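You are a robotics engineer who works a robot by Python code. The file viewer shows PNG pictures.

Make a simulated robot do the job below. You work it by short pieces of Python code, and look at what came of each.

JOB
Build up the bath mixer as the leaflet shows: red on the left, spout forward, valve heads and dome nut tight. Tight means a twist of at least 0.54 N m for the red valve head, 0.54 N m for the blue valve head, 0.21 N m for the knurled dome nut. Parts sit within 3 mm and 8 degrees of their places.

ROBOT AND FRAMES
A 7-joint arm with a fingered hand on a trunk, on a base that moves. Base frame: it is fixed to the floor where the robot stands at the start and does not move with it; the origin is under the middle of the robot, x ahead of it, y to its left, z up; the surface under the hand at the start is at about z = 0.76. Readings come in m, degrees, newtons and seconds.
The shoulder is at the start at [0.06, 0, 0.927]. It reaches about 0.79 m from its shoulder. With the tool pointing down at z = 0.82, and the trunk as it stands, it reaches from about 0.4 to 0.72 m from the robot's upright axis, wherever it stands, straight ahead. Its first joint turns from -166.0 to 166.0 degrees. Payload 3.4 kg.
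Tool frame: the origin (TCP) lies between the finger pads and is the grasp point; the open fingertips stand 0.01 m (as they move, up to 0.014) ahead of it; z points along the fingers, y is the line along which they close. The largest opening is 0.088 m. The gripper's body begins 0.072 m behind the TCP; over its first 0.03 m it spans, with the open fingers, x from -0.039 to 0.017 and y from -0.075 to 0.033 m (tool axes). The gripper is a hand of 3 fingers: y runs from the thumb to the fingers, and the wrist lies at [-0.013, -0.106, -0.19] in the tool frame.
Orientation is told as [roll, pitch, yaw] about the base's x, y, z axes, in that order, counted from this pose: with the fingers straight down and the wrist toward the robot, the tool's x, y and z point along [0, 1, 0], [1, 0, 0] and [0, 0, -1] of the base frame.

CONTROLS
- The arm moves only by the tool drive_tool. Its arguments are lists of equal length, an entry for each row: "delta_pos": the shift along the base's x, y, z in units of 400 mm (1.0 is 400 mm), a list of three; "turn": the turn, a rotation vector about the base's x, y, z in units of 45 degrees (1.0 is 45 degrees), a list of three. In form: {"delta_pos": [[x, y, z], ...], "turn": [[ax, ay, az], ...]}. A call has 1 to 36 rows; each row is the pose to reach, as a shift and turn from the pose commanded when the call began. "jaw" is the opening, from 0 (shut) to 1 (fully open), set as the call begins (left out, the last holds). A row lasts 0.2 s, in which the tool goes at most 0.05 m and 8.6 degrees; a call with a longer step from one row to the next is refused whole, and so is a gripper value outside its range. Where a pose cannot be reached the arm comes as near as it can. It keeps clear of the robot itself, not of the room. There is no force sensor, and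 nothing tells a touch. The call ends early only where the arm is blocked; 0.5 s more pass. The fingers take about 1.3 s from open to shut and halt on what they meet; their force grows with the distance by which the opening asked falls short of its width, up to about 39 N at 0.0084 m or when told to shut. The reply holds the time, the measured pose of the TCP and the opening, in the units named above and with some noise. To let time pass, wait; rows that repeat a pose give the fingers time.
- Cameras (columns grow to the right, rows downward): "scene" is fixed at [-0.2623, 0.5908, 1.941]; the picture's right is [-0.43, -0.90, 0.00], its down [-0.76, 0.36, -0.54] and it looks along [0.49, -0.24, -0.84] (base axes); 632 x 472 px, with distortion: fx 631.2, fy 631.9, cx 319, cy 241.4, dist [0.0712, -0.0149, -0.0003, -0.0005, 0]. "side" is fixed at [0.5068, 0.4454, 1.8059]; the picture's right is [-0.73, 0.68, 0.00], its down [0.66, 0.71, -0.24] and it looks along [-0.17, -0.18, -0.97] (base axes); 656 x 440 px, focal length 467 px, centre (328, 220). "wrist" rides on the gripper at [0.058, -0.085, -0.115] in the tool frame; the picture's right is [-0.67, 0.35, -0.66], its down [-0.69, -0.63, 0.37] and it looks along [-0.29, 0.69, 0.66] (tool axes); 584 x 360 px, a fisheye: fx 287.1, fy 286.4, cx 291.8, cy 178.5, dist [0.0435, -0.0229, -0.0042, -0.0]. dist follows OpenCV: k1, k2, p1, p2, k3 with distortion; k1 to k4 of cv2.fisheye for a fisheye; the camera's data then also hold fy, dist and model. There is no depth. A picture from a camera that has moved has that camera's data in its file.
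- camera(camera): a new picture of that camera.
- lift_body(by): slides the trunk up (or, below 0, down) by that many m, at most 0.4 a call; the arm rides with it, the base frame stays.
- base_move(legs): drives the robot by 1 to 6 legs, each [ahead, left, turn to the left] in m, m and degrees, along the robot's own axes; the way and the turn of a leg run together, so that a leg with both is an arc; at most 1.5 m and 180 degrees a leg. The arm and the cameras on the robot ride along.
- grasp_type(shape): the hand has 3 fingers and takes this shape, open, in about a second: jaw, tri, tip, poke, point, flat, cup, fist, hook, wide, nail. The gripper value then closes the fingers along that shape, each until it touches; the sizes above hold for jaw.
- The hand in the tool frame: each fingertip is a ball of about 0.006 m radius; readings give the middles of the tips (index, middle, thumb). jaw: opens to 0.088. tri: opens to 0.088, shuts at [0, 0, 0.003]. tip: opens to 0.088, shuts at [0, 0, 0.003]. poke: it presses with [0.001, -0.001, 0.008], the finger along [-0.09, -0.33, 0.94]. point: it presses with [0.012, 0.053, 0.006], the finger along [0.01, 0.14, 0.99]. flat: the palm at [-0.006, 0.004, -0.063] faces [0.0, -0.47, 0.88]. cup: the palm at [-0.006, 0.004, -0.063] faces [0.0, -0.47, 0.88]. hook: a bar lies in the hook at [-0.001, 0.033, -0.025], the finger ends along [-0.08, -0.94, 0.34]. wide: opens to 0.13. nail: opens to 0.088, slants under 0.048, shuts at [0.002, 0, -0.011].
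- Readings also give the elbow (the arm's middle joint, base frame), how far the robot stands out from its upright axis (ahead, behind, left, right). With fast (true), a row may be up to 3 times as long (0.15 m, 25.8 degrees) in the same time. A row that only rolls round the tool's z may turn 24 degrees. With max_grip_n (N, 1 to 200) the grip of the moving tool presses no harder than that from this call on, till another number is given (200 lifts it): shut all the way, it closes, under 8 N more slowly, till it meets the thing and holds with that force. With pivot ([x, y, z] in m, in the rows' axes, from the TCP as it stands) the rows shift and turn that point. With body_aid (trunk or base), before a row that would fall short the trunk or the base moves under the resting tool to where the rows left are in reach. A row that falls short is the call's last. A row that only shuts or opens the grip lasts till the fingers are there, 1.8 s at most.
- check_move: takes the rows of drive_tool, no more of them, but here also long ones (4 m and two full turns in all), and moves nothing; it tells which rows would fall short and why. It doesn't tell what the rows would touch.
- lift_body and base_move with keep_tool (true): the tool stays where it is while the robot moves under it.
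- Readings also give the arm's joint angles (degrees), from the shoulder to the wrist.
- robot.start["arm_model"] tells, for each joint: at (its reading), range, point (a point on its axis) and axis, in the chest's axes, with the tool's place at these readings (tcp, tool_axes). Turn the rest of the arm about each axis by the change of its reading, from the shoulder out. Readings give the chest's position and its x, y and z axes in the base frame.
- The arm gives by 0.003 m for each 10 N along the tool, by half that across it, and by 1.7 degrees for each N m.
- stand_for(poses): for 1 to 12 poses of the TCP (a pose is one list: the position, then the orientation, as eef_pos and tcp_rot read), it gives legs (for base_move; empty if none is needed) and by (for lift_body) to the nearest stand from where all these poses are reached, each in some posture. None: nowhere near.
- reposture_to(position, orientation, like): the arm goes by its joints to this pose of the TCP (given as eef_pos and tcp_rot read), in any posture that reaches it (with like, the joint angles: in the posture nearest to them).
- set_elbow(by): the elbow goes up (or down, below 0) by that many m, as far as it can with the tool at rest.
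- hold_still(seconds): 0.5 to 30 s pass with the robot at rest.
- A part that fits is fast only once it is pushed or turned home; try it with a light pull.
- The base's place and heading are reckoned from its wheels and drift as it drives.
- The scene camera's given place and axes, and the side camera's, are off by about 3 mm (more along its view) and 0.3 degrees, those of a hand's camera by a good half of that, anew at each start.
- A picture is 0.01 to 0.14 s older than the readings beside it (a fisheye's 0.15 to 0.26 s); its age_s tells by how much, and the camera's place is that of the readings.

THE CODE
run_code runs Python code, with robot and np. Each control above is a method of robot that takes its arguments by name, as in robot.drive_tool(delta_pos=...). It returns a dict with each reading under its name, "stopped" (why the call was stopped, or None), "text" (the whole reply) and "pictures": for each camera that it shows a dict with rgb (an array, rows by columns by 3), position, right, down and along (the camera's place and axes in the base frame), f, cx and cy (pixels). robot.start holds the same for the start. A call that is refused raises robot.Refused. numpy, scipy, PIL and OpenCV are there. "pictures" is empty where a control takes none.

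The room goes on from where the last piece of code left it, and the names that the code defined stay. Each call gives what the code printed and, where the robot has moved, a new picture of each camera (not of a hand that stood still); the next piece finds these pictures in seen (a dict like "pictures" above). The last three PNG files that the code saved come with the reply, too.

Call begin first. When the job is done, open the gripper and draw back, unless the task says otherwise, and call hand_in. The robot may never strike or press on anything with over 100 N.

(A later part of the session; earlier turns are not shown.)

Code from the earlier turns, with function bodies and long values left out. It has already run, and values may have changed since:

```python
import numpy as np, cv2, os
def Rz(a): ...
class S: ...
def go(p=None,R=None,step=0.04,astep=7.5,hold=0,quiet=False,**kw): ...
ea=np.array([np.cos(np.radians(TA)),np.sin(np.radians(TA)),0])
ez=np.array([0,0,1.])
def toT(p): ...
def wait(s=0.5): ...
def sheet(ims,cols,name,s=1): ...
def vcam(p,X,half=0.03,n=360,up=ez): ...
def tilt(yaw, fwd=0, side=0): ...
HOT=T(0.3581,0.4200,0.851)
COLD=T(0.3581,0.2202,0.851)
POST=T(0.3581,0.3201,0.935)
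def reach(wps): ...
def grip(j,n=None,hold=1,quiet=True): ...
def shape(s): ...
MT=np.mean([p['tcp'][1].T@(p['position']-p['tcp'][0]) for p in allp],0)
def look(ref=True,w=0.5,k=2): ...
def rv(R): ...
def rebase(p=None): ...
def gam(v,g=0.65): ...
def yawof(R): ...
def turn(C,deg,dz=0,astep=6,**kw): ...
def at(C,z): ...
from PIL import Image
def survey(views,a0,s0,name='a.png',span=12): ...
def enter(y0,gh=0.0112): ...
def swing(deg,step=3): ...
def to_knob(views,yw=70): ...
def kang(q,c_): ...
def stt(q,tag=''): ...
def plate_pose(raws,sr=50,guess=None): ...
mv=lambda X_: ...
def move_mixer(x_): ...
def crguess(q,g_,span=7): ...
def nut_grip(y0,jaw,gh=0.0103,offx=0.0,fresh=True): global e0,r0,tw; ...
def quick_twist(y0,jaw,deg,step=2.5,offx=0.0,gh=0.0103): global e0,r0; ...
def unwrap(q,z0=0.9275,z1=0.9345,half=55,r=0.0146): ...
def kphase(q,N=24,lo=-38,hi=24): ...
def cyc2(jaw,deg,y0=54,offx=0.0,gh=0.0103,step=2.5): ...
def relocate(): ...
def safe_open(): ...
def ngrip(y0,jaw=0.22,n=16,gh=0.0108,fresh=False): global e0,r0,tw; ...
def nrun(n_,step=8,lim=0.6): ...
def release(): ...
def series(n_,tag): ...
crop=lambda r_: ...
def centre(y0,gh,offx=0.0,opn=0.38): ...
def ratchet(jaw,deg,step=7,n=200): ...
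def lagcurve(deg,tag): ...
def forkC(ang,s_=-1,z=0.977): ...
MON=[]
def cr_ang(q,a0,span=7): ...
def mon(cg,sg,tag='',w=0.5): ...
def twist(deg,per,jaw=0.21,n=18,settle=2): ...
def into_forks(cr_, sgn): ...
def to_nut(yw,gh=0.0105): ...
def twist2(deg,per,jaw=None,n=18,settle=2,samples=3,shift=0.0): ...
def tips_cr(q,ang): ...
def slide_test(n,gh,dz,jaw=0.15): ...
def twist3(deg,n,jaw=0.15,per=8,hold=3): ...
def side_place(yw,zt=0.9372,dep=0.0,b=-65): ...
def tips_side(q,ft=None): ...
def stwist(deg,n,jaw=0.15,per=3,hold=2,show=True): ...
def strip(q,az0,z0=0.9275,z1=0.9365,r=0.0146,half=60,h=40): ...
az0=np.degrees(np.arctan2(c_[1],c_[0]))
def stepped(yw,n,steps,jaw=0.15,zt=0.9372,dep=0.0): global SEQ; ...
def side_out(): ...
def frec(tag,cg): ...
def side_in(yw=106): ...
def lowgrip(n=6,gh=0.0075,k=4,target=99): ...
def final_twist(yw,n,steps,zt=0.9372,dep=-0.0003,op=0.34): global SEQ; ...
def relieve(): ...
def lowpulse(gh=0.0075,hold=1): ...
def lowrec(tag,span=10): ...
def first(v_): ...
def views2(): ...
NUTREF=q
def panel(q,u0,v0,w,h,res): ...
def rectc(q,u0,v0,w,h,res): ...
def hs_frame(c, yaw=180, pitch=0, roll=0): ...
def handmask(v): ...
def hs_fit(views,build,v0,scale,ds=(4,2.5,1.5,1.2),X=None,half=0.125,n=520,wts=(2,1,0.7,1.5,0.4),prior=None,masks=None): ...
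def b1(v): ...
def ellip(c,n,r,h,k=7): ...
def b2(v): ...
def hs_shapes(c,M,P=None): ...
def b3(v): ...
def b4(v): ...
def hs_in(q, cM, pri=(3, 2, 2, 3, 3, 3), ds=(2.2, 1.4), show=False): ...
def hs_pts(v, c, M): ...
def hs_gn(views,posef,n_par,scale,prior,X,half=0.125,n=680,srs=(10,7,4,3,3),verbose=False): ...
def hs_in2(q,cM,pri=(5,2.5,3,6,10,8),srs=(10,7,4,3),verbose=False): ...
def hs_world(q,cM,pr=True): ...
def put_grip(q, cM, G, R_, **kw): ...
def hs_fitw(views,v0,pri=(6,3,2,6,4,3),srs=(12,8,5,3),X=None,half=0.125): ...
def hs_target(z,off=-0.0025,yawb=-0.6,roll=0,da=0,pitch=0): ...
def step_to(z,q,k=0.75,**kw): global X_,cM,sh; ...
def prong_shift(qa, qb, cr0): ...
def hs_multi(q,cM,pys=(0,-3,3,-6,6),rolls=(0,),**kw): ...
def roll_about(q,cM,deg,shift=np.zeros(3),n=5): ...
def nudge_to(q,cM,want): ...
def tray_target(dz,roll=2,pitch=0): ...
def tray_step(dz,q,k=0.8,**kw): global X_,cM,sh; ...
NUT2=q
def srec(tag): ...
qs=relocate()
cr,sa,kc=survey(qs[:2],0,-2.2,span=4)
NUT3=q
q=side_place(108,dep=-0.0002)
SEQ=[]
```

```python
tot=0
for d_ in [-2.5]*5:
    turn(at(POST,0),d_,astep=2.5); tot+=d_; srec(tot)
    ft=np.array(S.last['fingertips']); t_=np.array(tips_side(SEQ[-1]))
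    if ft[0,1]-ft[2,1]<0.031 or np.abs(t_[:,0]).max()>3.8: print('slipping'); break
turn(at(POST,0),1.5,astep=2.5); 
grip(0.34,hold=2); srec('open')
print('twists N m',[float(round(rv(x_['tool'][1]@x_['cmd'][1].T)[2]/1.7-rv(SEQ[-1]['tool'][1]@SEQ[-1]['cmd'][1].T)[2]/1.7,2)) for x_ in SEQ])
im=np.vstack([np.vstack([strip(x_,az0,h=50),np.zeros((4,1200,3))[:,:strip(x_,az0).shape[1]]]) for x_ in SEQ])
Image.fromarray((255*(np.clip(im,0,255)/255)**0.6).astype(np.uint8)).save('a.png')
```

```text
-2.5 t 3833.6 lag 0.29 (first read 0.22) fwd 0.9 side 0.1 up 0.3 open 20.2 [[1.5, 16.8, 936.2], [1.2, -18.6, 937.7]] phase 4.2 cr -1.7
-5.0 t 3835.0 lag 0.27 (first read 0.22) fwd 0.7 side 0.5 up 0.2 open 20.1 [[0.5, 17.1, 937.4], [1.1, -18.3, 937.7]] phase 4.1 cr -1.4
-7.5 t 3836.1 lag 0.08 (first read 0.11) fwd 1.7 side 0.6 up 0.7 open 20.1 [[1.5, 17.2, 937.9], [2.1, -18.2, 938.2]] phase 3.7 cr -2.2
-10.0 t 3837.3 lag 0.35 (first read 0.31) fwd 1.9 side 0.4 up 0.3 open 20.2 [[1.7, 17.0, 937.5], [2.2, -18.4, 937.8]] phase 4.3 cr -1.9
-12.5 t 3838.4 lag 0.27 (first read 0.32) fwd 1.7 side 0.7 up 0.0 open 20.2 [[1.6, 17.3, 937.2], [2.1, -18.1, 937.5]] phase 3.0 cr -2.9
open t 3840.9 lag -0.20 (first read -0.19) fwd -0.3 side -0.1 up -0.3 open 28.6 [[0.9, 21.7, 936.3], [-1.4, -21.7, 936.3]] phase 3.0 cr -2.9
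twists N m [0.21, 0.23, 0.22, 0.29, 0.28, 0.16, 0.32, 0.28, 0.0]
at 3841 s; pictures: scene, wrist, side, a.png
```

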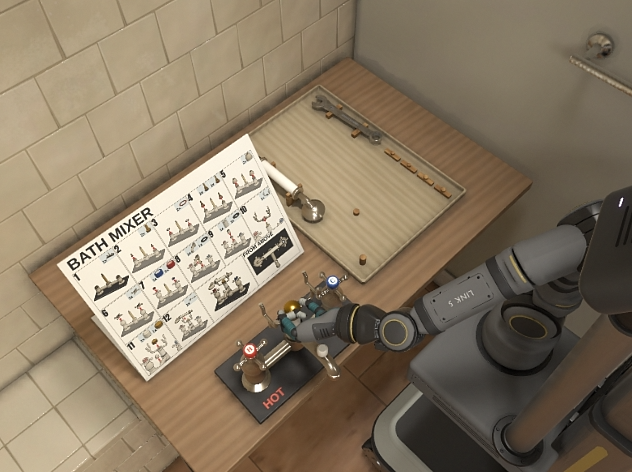

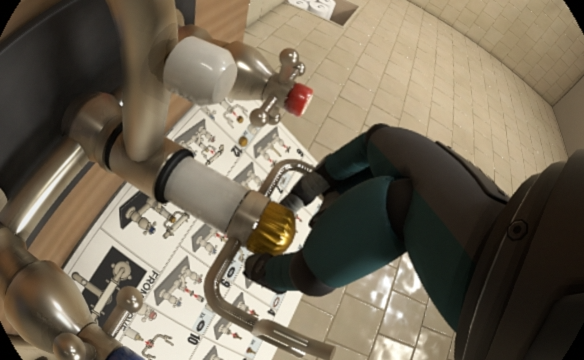

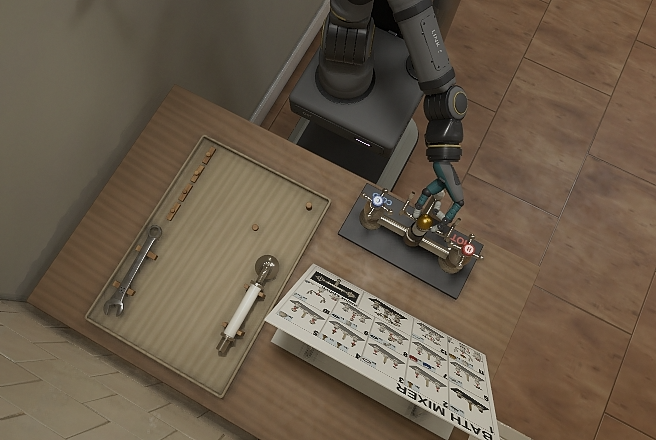

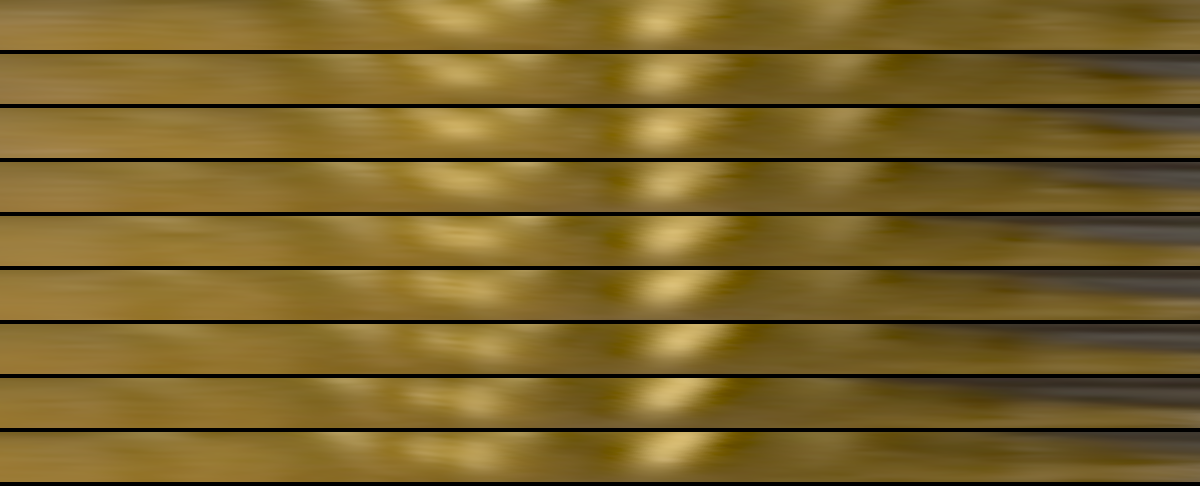

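```python
def pose_e():
    q=look(k=3); e_=(q['tool'][0]-S.p)*1000; fw=np.array([S.R[0,2],S.R[1,2],0]); fw/=np.linalg.norm(fw)
    return q,np.array([rv(q['tool'][1]@S.R.T)[2],e_@fw,e_@np.cross(ez,fw),e_[2]])
def trial(yw,n,jaw,deg,zt=0.9355,dep=0.0,astep=5,b=-65,op=0.36):
    global SEQ
    d_=yw-yawof(S.R)
    if abs(d_)>0.3: turn(at(POST,0),d_,astep=4)
    rebase(look()); side_place(yw,zt=zt,dep=dep,b=b)
    q0_,e0=pose_e(); print('free   tips',tips_side(q0_),'phase %.1f cr %.1f'%(kphase(q0_)[0],cr_ang(q0_,S.cra,3)[0]))
    grip(jaw,n=n,hold=3); q1_,e1=pose_e(); print('closed d(lag,fwd,side,up)',(e1-e0).round(2),'open %.1f'%(S.last['opening']*1000),tips_side(q1_))
    SEQ=[q0_,q1_]
    if abs(e1[1]-e0[1])>3.2: grip(op,hold=2); print('slid'); return
    turn(at(POST,0),deg,astep=astep); q2_,e2=pose_e(); print('twist  open %.1f'%(S.last['opening']*1000),tips_side(q2_),'phase %.1f cr %.1f'%(kphase(q2_)[0],cr_ang(q2_,S.cra,3)[0]))
    grip(op,hold=2); q3_,e3=pose_e(); SEQ+=[q2_,q3_]
    print('spring-back (lag,fwd,side,up)',(e2-e3).round(2),'=> %.2f N m'%((e2[0]-e3[0])/1.7),'phase %.1f cr %.1f'%(kphase(q3_)[0],cr_ang(q3_,S.cra,3)[0]))
S.cra=-2.5
trial(108,21,0.15,-10)
sheet([gam(vcam(q_,at(POST,0.937),0.035,500),0.6) for q_ in SEQ],2,'a.png')
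```

```text
free   tips [[1.5, 21.7, 935.1], [-1.0, -21.7, 934.7]] phase 3.2 cr -2.2
closed d(lag,fwd,side,up) [ 0.01  0.73 -0.14 -0.17] open 21.7 [[0.5, 17.3, 935.4], [0.3, -18.8, 935.8]]
twist  open 16.7 [[3.5, 13.7, 933.9], [3.8, -14.9, 934.0]] phase -5.2 cr -3.0
spring-back (lag,fwd,side,up) [-0.04  3.76  0.05  0.17] => -0.03 N m phase -5.2 cr -2.5
at 3849 s; pictures: scene, wrist, side, a.png
```

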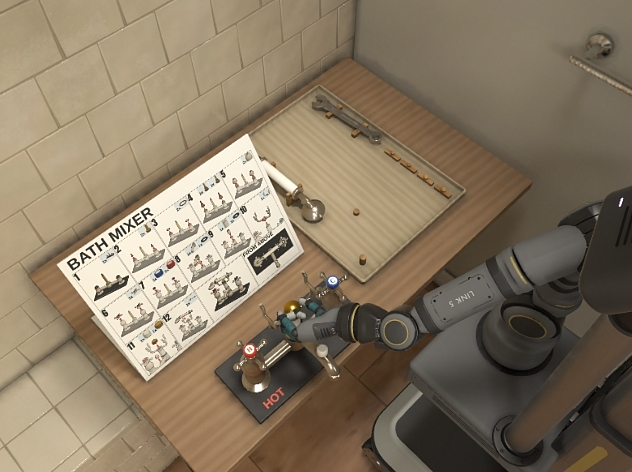

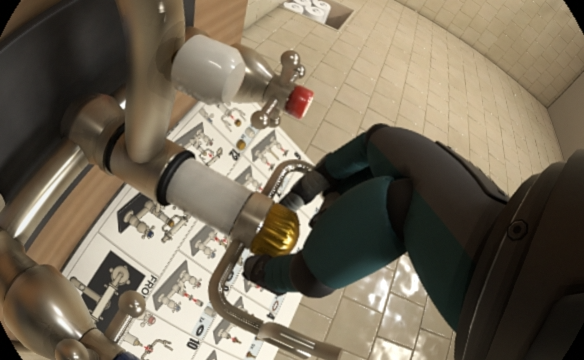

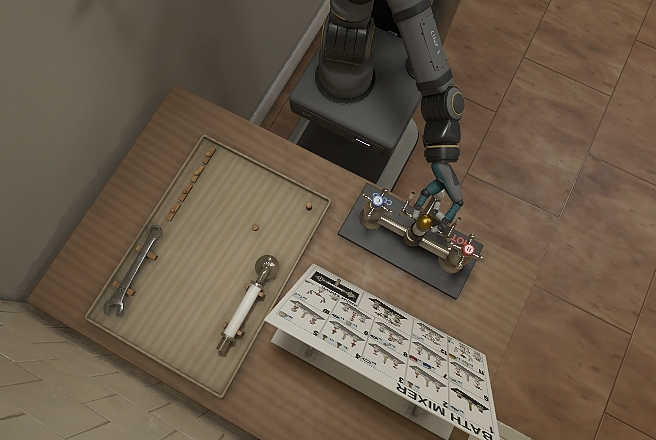

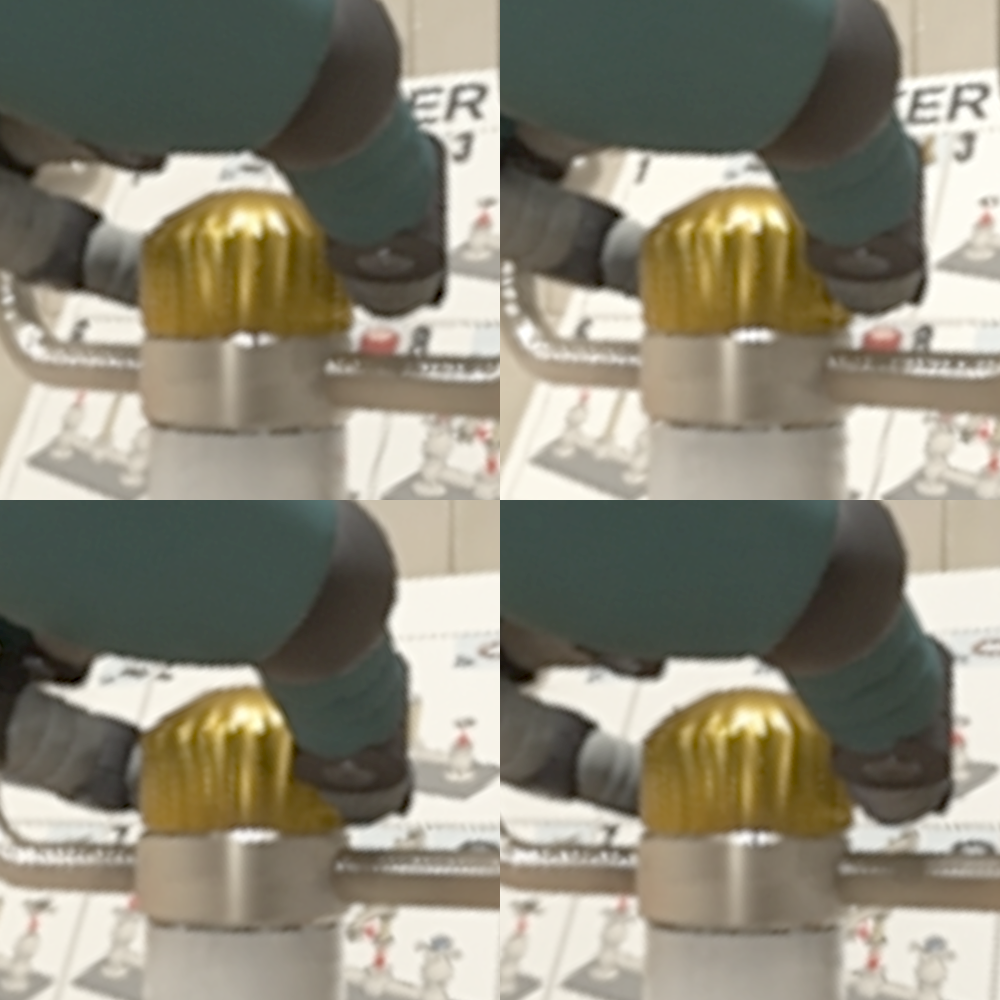

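```python
turn(at(POST,0),4,astep=2.5); grip(0.42,n=200,hold=2)
side_out()
shape('tri'); grip(0.42,n=15); rebase(look())
qs=relocate()
cr,sa,kc=survey(qs[:2],-2.5,-2.8,span=4)
def nutphase(n=2):
    q=enter(42,0.0125); p_=[kphase(q)[0]]
    for _ in range(n): q=look(); p_.append(kphase(q)[0])
    go(at(POST,1.018),S.R,step=0.02,quiet=True)
    z_=np.mean(np.exp(1j*np.radians(24*np.array(p_)))); ph=(np.degrees(np.angle(z_))/24-(S.MA+1.29)-4.83+7.5)%15-7.5
    print('nut phase',np.round(p_,2),'=> %.2f deg short of the old stop'%ph); return q,ph
NUT4,ph=nutphase()
```

```text
[-50.4, 4.3, -15.2, 84.0, 29.4, 66.8, -51.7]
view 91 plate marks 18
view 40 plate marks 16
view 124 plate marks 18
shift a,l mm [ 0.12 -0.02] rot 0.06 med res 0.2
post [0.3434 0.3215 0.935 ] from start [-14.7   1.4   0. ] MA -1.46
cradle ang -2.4 lean a 0.1 l 0.7 score 0.52
spout ang -3.1 r 80.5 knob z 882.9 score 0.80
open: nut z 926.87 x 0.0 s 0.54
nut phase [-2.52 -2.5  -2.47] => -7.16 deg short of the old stop
at 3873 s; pictures: scene, wrist, side, a.png
```

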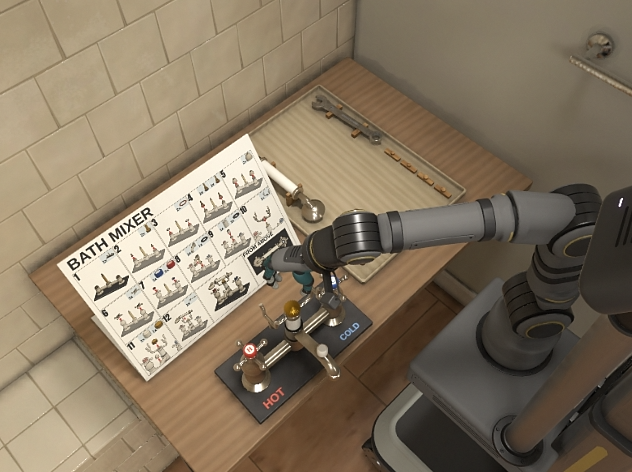

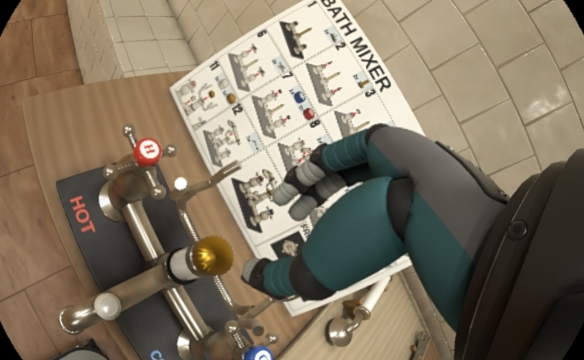

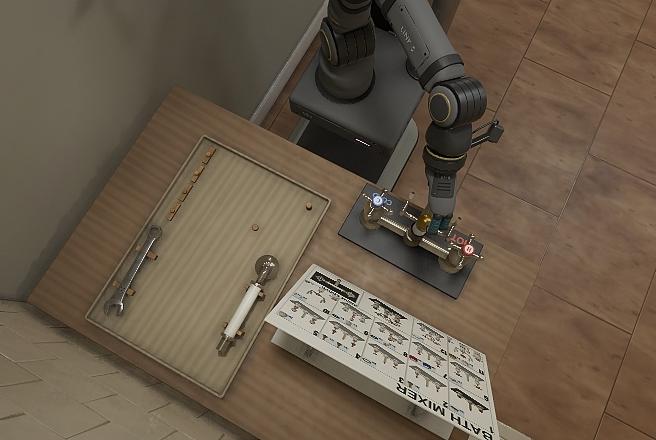

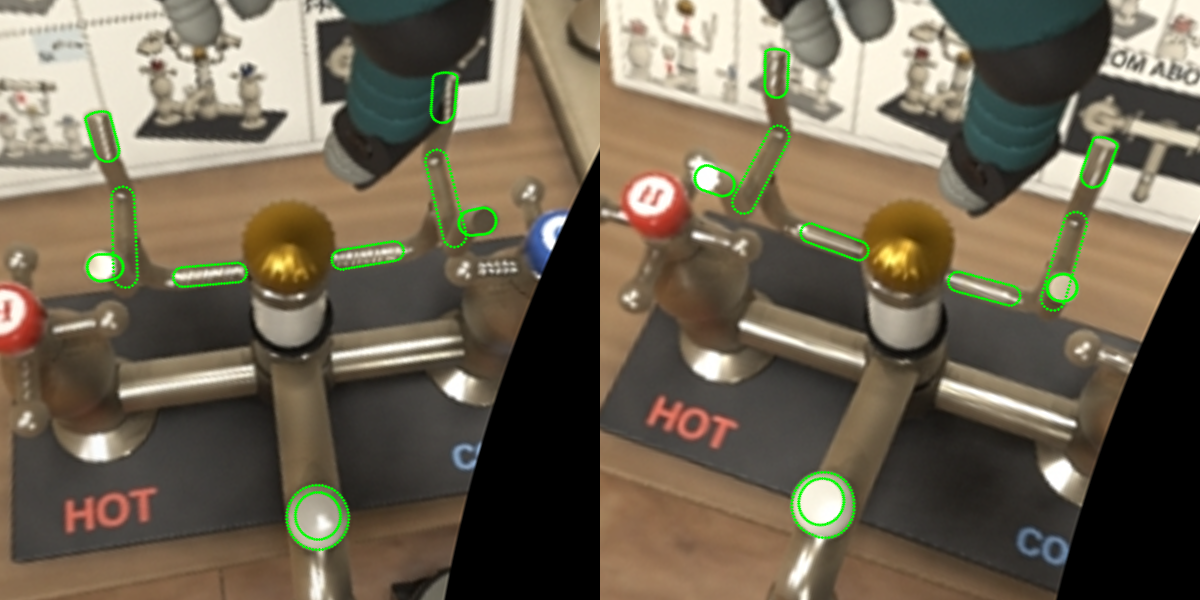

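```python
S.cra=cr[0]; NT=[]
def stroke(yw=107,n=21,jaw=0.15,steps=(-5,-5),zt=0.935,dep=0.0015,op=0.38,astep=5,b=-65):
    global SEQ
    d_=yw-yawof(S.R)
    if abs(d_)>0.3: turn(at(POST,0),d_,astep=4)
    rebase(look()); side_place(yw,zt=zt,dep=dep,b=b)
    inf=lambda q:'open %.1f %s phase %.1f cr %.1f'%(S.last['opening']*1000,tips_side(q),kphase(q)[0],cr_ang(q,S.cra,3)[0])
    q0_,e0=pose_e(); print('free  ',inf(q0_))
    grip(jaw,n=n,hold=3); q1_,e1=pose_e(); print('closed',(e1-e0).round(2),inf(q1_)); SEQ=[q0_,q1_]; ph=[kphase(q0_)[0],kphase(q1_)[0]]; e2=e1
    if e1[1]-e0[1]>-2.5 and e1[1]-e0[1]<5.5:
        for d_ in steps:
            turn(at(POST,0),d_,astep=astep); q2_,e2=pose_e(); print('%6.1f'%d_,(e2-e0).round(2),inf(q2_)); SEQ.append(q2_); ph.append(kphase(q2_)[0])
            if e2[1]-e0[1]<-2.5 or e2[1]-e0[1]>6: print('slid'); break
    grip(op,hold=2); q3_,e3=pose_e(); SEQ.append(q3_); ph.append(kphase(q3_)[0])
    adv=sum((b_-a_+9)%15-9 for a_,b_ in zip(ph[:-1],ph[1:]))
    print('open  ',inf(q3_)); print('=> nut turned %.1f, spring-back %s = %.2f N m'%(adv,(e2-e3).round(2),(e2[0]-e3[0])/1.7)); NT.append((adv,(e2[0]-e3[0])/1.7)); return adv
go(at(POST,1.04),tilt(90),quiet=True); rebase(look())
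side_in(106); side_place(107,zt=0.936)
stroke()
sheet([gam(vcam(q_,at(POST,0.937),0.035,500),0.6) for q_ in SEQ],3,'a.png')
```

```text
[-30.1, -16.6, 32.0, 138.0, -114.6, 21.0, 59.0]
free   open 35.4 [[1.3, 24.8, 935.3], [0.5, -24.4, 935.4]] phase -5.1 cr -1.6
closed [-0.25  1.24 -1.   -0.54] open 23.4 [[3.1, 17.0, 934.8], [1.6, -18.3, 934.9]] phase -4.7 cr -1.4
  -5.0 [-0.04  1.1  -0.43 -0.2 ] open 23.2 [[2.0, 16.3, 935.2], [1.5, -17.7, 935.3]] phase -5.6 cr -1.6
  -5.0 [-0.2   3.25 -0.26 -0.64] open 20.3 [[2.6, 13.5, 933.3], [3.3, -14.1, 933.9]] phase -6.5 cr -0.6
open   open 34.2 [[1.0, 22.7, 935.5], [0.8, -23.2, 935.6]] phase -2.4 cr 0.6
=> nut turned 2.7, spring-back [-0.08  3.37 -0.17 -0.5 ] = -0.05 N m
at 3898 s; pictures: scene, wrist, side, a.png
```

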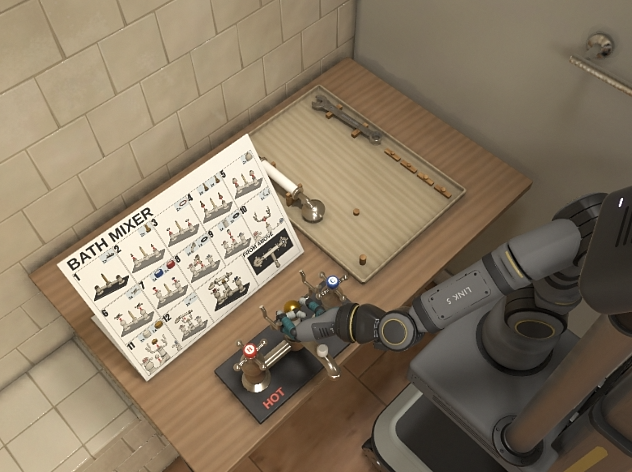

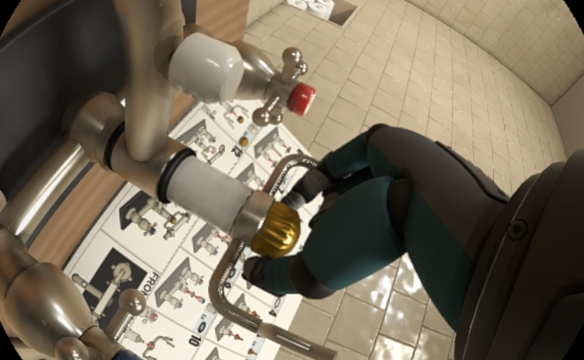

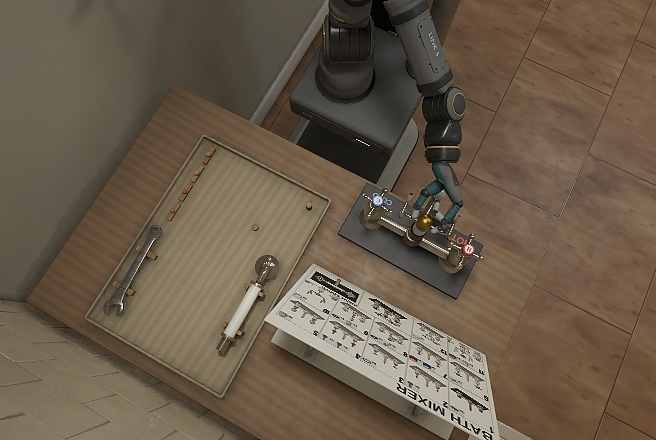

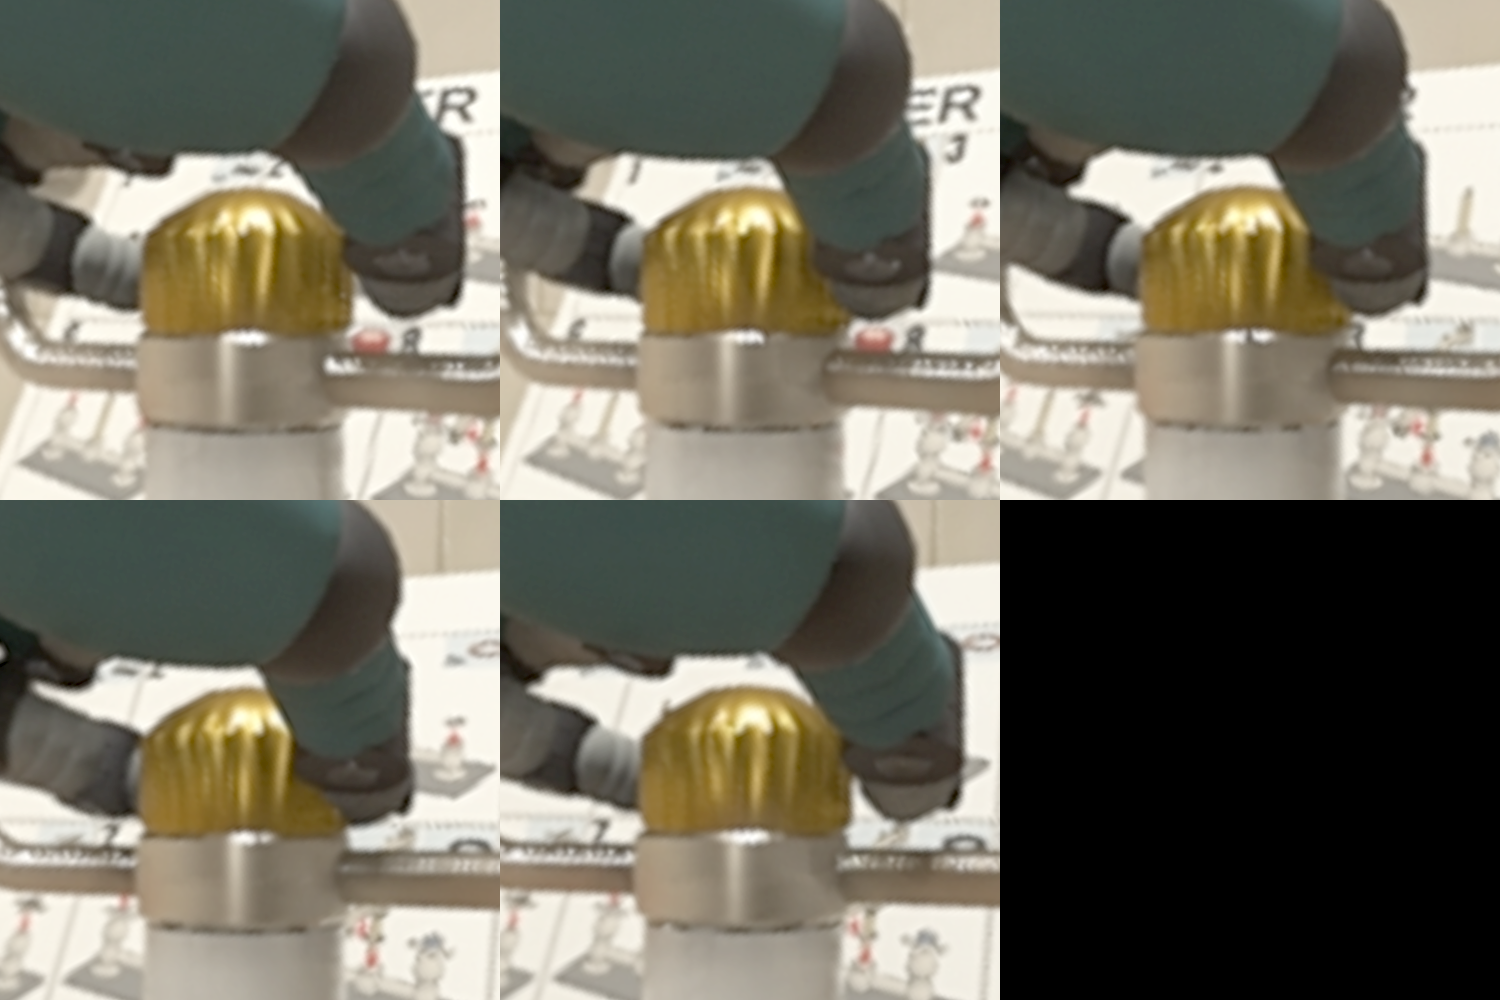

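```python
turn(at(POST,0),8,astep=2.5); grip(0.44,n=200,hold=2)
side_out()
shape('tri'); grip(0.42,n=15); rebase(look())
qs=relocate()
cr,sa,kc=survey(qs[:2],1,-2.8,span=6)
NUT5,ph=nutphase()
sheet([gam(vcam(q_,at(POST,0.935),0.017,500),0.8) for q_ in (NUT3,NUT4,NUT5)],3,'b.png')
```

```text
[-56.6, 4.8, -22.1, 83.6, 30.1, 67.3, -52.0]
view 91 plate marks 17
view 39 plate marks 16
view 128 plate marks 18
shift a,l mm [-0.06  0.06] rot -0.02 med res 0.23
post [0.3434 0.3215 0.935 ] from start [-14.7   1.4   0. ] MA -1.48
cradle ang 2.0 lean a 0.2 l 1.0 score 0.50
spout ang -2.8 r 80.4 knob z 883.0 score 0.81
open: nut z 927.11 x 0.0 s 0.54
nut phase [1.7  1.86 1.77] => -2.86 deg short of the old stop
at 3923 s; pictures: scene, wrist, side, a.png, b.png
```

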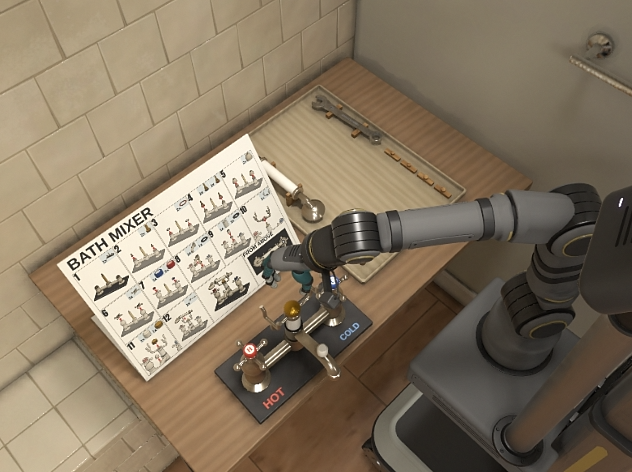

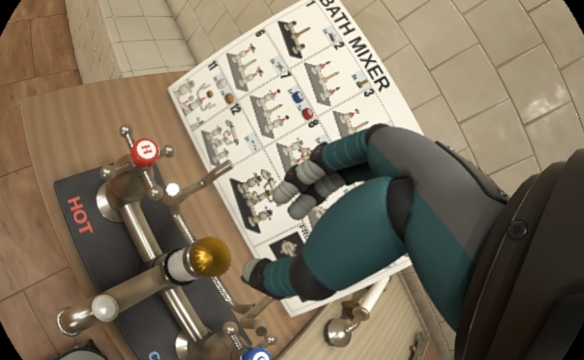

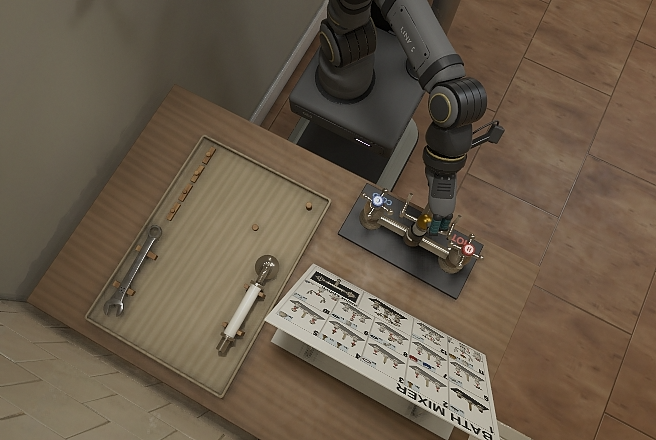

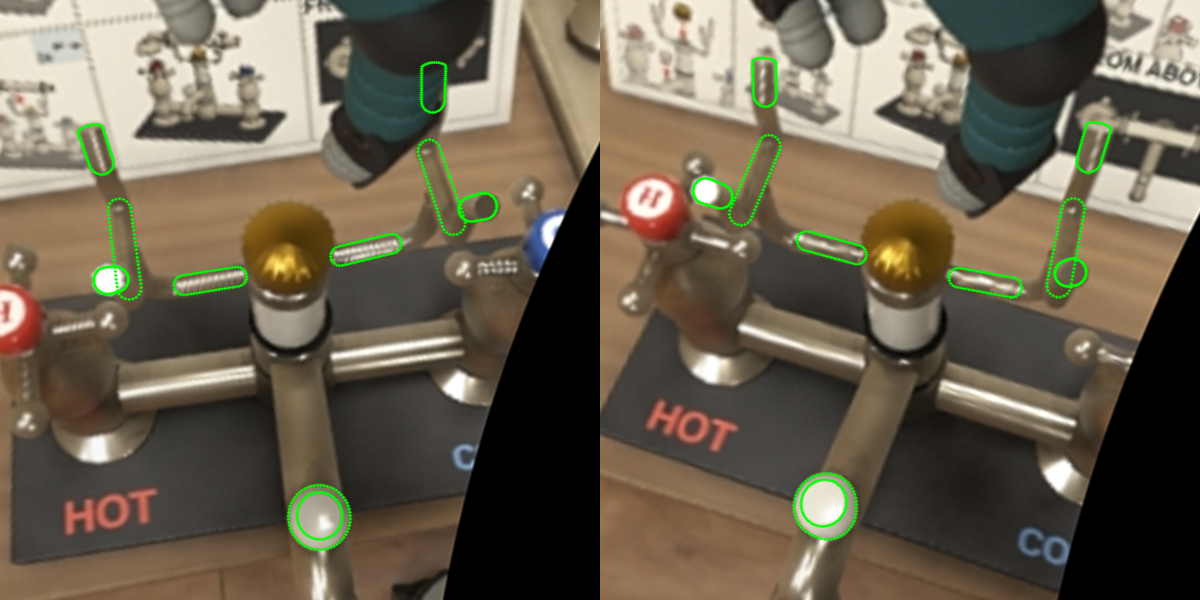

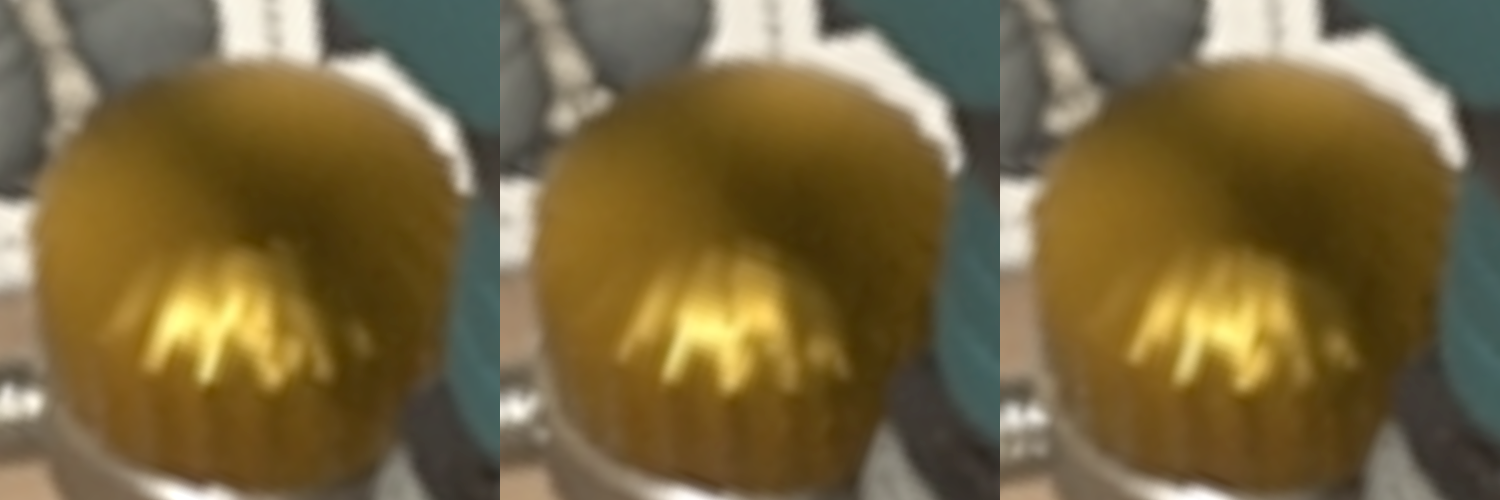

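```python
q,ca,sa=into_forks(cr[0],-1)
for d in (2,2,2,2,2):
    turn(at(POST,0),-d,astep=1)
    q,ca,sa=mon(min(ca,yawof(S.R)-102.7),sa,'t',w=0.5)
```

```text
in yaw 110.7 lag 0.28 (read 0.36 -> 0.36) tilt [0.26 0.08] e [-0.3  1.3  0. ] | cradle 3.7 (0.49) spout -3.6 phase 1.2 (0.026) | tips x [ 7.  -6.8  0.7] y [ 45.2  47.1 -48.7]
off yaw 107.1 lag 0.36 (read 0.46 -> 0.46) tilt [ 0.24 -0.02] e [-0.5  1.5 -0.5] | cradle 1.2 (0.49) spout -3.5 phase 0.9 (0.024) | tips x [ 7.  -6.8  0.7] y [ 45.2  47.1 -48.7]
t yaw 105.1 lag 0.34 (read 0.56 -> 0.56) tilt [ 0.23 -0.04] e [-0.3  1.2 -0.8] | cradle -0.3 (0.52) spout -4.0 phase -0.0 (0.028) | tips x [ 7.  -6.8  0.7] y [ 45.2  47.1 -48.7]
t yaw 103.1 lag 0.39 (read 0.46 -> 0.36) tilt [0.41 0.25] e [-0.3  1.4  0.1] | cradle -2.0 (0.50) spout -4.8 phase -1.9 (0.030) | tips x [ 7.  -6.8  0.7] y [ 45.2  47.1 -48.7]
t yaw 101.1 lag 0.46 (read 0.56 -> 0.56) tilt [0.41 0.13] e [-1.   1.1 -0.5] | cradle -4.5 (0.51) spout -6.0 phase -4.3 (0.024) | tips x [ 7.  -6.8  0.7] y [ 45.2  47.1 -48.7]
t yaw 99.1 lag 0.49 (read 0.56 -> 0.56) tilt [0.35 0.04] e [-0.7  0.5 -0.5] | cradle -6.0 (0.51) spout -6.9 phase -6.0 (0.025) | tips x [ 7.  -6.8  0.7] y [ 45.2  47.1 -48.7]
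t yaw 97.1 lag 0.21 (read 0.46 -> 0.26) tilt [ 0.35 -0.05] e [-0.6  0.8 -0.9] | cradle -8.5 (0.53) spout -7.4 phase 7.1 (0.023) | tips x [ 7.  -6.8  0.7] y [ 45.2  47.1 -48.7]
at 3938 s; pictures: scene, wrist, side
```

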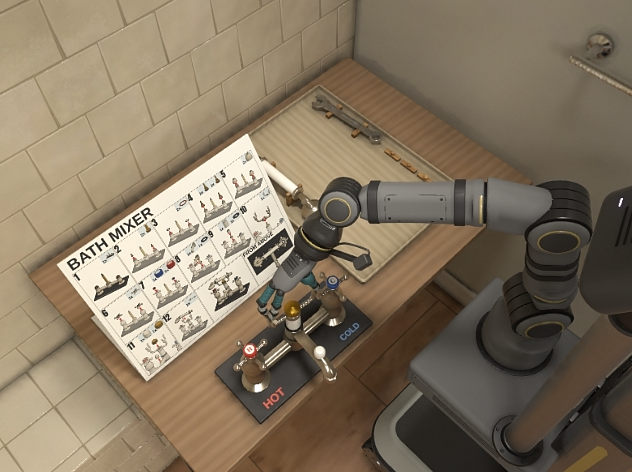

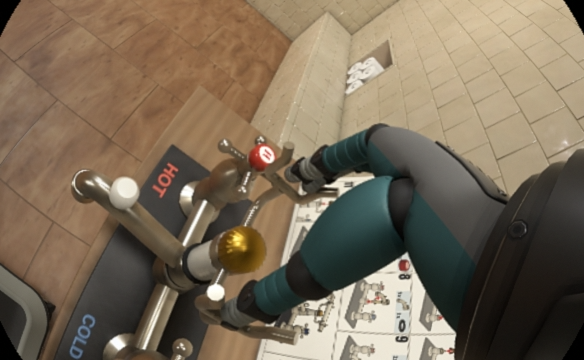

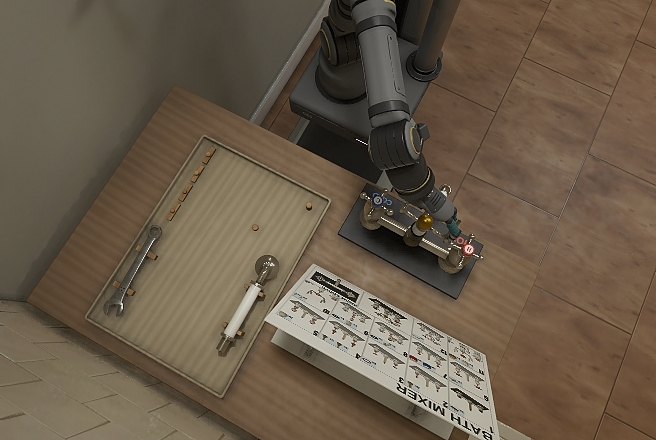

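```python
for d in (2,2,2,2):
    turn(at(POST,0),-d,astep=1)
    q,ca,sa=mon(yawof(S.R)-104.5,sa-0.7,'t',w=0.5)
```

```text
t yaw 95.1 lag 0.21 (read 0.26 -> 0.26) tilt [ 0.23 -0.08] e [-0.3  0.6 -0.8] | cradle -10.2 (0.53) spout -7.9 phase 5.2 (0.026) | tips x [ 7.  -6.8  0.7] y [ 45.2  47.1 -48.7]
t yaw 93.1 lag 0.25 (read 0.36 -> 0.36) tilt [0.37 0.22] e [-0.3  0.7  0.1] | cradle -11.9 (0.52) spout -8.2 phase 3.5 (0.023) | tips x [ 7.  -6.8  0.7] y [ 45.2  47.1 -48.7]
t yaw 91.1 lag 0.28 (read 0.46 -> 0.46) tilt [0.24 0.15] e [-0.2  0.4  0.1] | cradle -13.9 (0.52) spout -8.5 phase 1.8 (0.026) | tips x [ 7.  -6.8  0.7] y [ 45.2  47.1 -48.7]
t yaw 89.1 lag 0.34 (read 0.46 -> 0.46) tilt [0.25 0.06] e [-0.3  0.5  0.1] | cradle -15.7 (0.51) spout -9.3 phase 0.2 (0.023) | tips x [ 7.  -6.8  0.7] y [ 45.2  47.1 -48.7]
at 3943 s; pictures: scene, wrist, side
```

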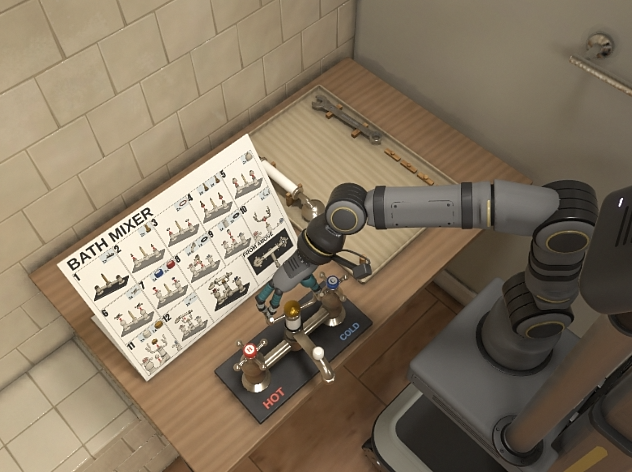

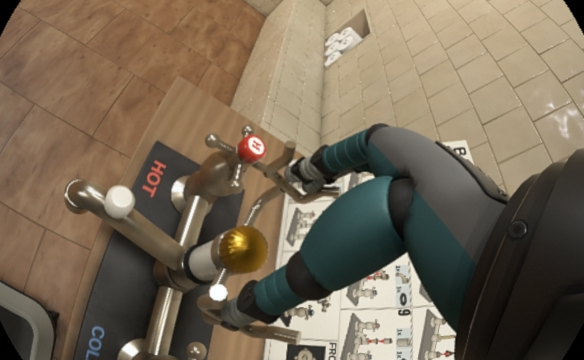

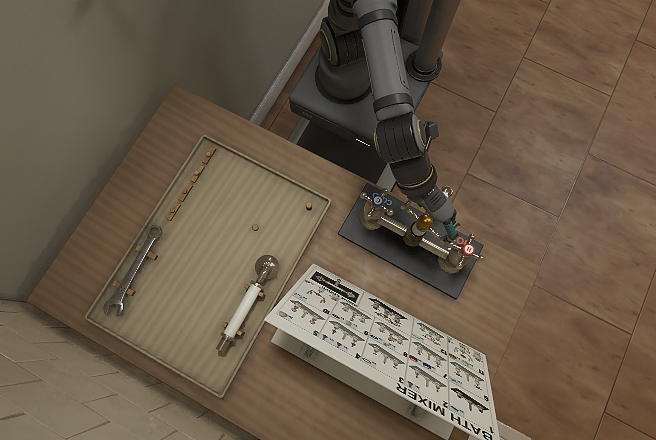

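```python
prev=MON[-1]['ph']; tot=0; still=0
for k in range(14):
    turn(at(POST,0),-3,astep=1.5)
    q,ca,sa=mon(yawof(S.R)-104.5,sa-0.7,'t',w=0.5)
    d_=(MON[-1]['ph']-prev+9)%15-9; prev=MON[-1]['ph']; tot+=d_
    still=still+1 if d_>-0.8 else 0
    if still>=2: break
print('nut went',tot)
```

```text
t yaw 86.1 lag 0.43 (read 0.56 -> 0.46) tilt [ 0.31 -0.03] e [-0.3  0.5 -0.1] | cradle -18.4 (0.54) spout -10.3 phase -2.7 (0.027) | tips x [ 7.  -6.8  0.7] y [ 45.2  47.1 -48.7]
t yaw 83.1 lag 0.22 (read 0.26 -> 0.16) tilt [ 0.27 -0.16] e [-0.1  0.9 -0.4] | cradle -21.7 (0.55) spout -11.8 phase -5.9 (0.025) | tips x [ 7.  -6.8  0.7] y [ 45.2  47.1 -48.7]
t yaw 80.1 lag 0.37 (read 0.36 -> 0.36) tilt [ 0.35 -0.24] e [ 0.   0.4 -0.2] | cradle -24.2 (0.56) spout -14.0 phase 7.2 (0.022) | tips x [ 7.  -6.8 -0.8] y [ 45.2  47.1 -49.6]
t yaw 77.1 lag 0.54 (read 0.46 -> 0.46) tilt [ 0.48 -0.  ] e [-0.   0.5 -0.8] | cradle -26.4 (0.56) spout -16.2 phase 4.4 (0.028) | tips x [ 7.  -6.8  0.1] y [ 45.2  47.1 -48.6]
t yaw 74.1 lag 0.56 (read 0.56 -> 0.56) tilt [ 0.4  -0.12] e [ 0.2  0.7 -1. ] | cradle -28.4 (0.55) spout -18.1 phase 5.0 (0.023) | tips x [ 7.  -6.8 -0.8] y [ 45.2  47.1 -49.2]
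t yaw 71.1 lag 0.29 (read 0.46 -> 0.36) tilt [ 0.37 -0.19] e [-0.4 -0.1  0.4] | cradle -31.7 (0.54) spout -20.6 phase 5.2 (0.024) | tips x [ 7.  -6.8 -0.8] y [ 45.2  47.1 -49.2]
nut went -9.983889802210342
at 3952 s; pictures: scene, wrist, side
```

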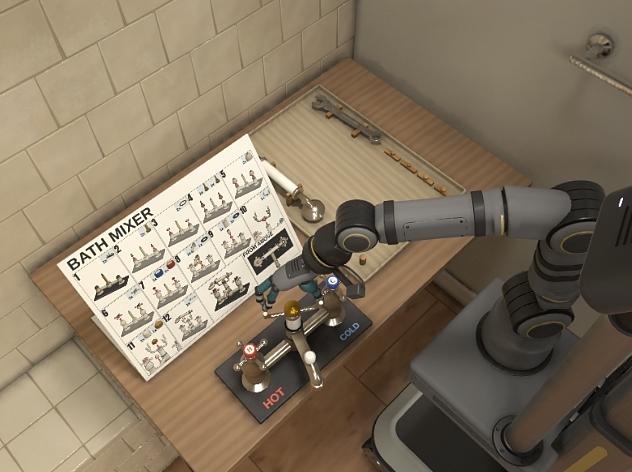

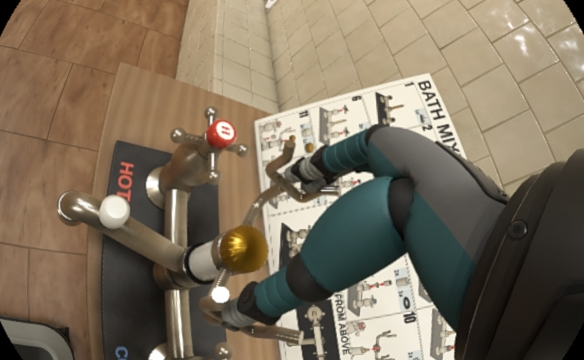

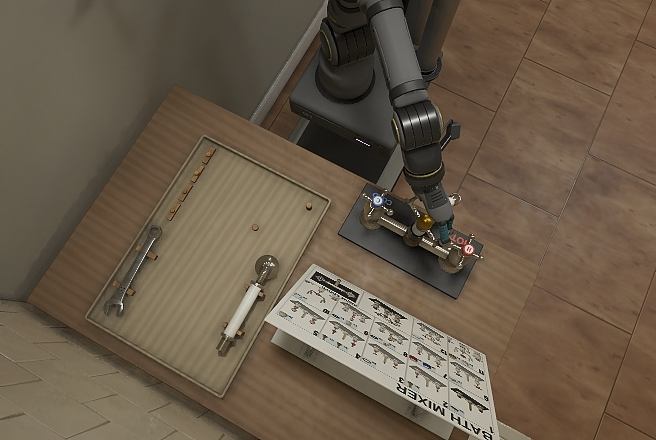

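```python
go(at(POST,0.972)+S.R@np.array([0.001,0,0]),tilt(yawof(S.R)+3),quiet=True)
go(at(POST,1.018),S.R,step=0.015,quiet=True); grip(0.42,n=15)
w1,w2=views2(); cr,sa,kc=survey([w1,w2],-32,-20.6,span=5); S.cra=cr[0]
yw=cr[0]+108
Rs=tilt(yw,0,-65); P=at(POST,0.935)-0.003*Rs[:,2]
print(reach([(at(POST,1.04),tilt(yw)),(at(POST,1.04)-0.02*ea,tilt(yw,0,-35)),(at(P-0.05*Rs[:,2],1.03),Rs),(P,Rs)]+[(at(POST,0.935)-0.003*(Rz(-d)@Rs)[:,2],Rz(-d)@Rs) for d in (15,30,45,60)]))
for d in (0,20,40,60):
    R_=Rz(-d)@Rs; print(d,'cam',toT(P+R_@MT).round(3),'wrist',toT(P+R_@np.array([-0.013,-0.106,-0.19])).round(3))
print(toT(HOT),toT(COLD))
```

```text
cradle ang -31.9 lean a 0.1 l 0.7 score 0.48
spout ang -21.5 r 79.6 knob z 883.1 score 0.84
(True, 'every row is in reach\nfingertips at the last pose, as now bent (base frame): [[0.243, 0.426, 0.929], [0.246, 0.42, 0.942], [0.197, 0.41, 0.936]]')
0 cam [0.19  0.321 0.931] wrist [0.144 0.323 1.028]
20 cam [0.199 0.372 0.931] wrist [0.156 0.391 1.028]
40 cam [0.224 0.418 0.931] wrist [0.19  0.45  1.028]
60 cam [0.264 0.452 0.931] wrist [0.243 0.494 1.028]
[0.346  0.4214 0.851 ] [0.3408 0.2217 0.851 ]
at 3959 s; pictures: scene, wrist, side, a.png
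```

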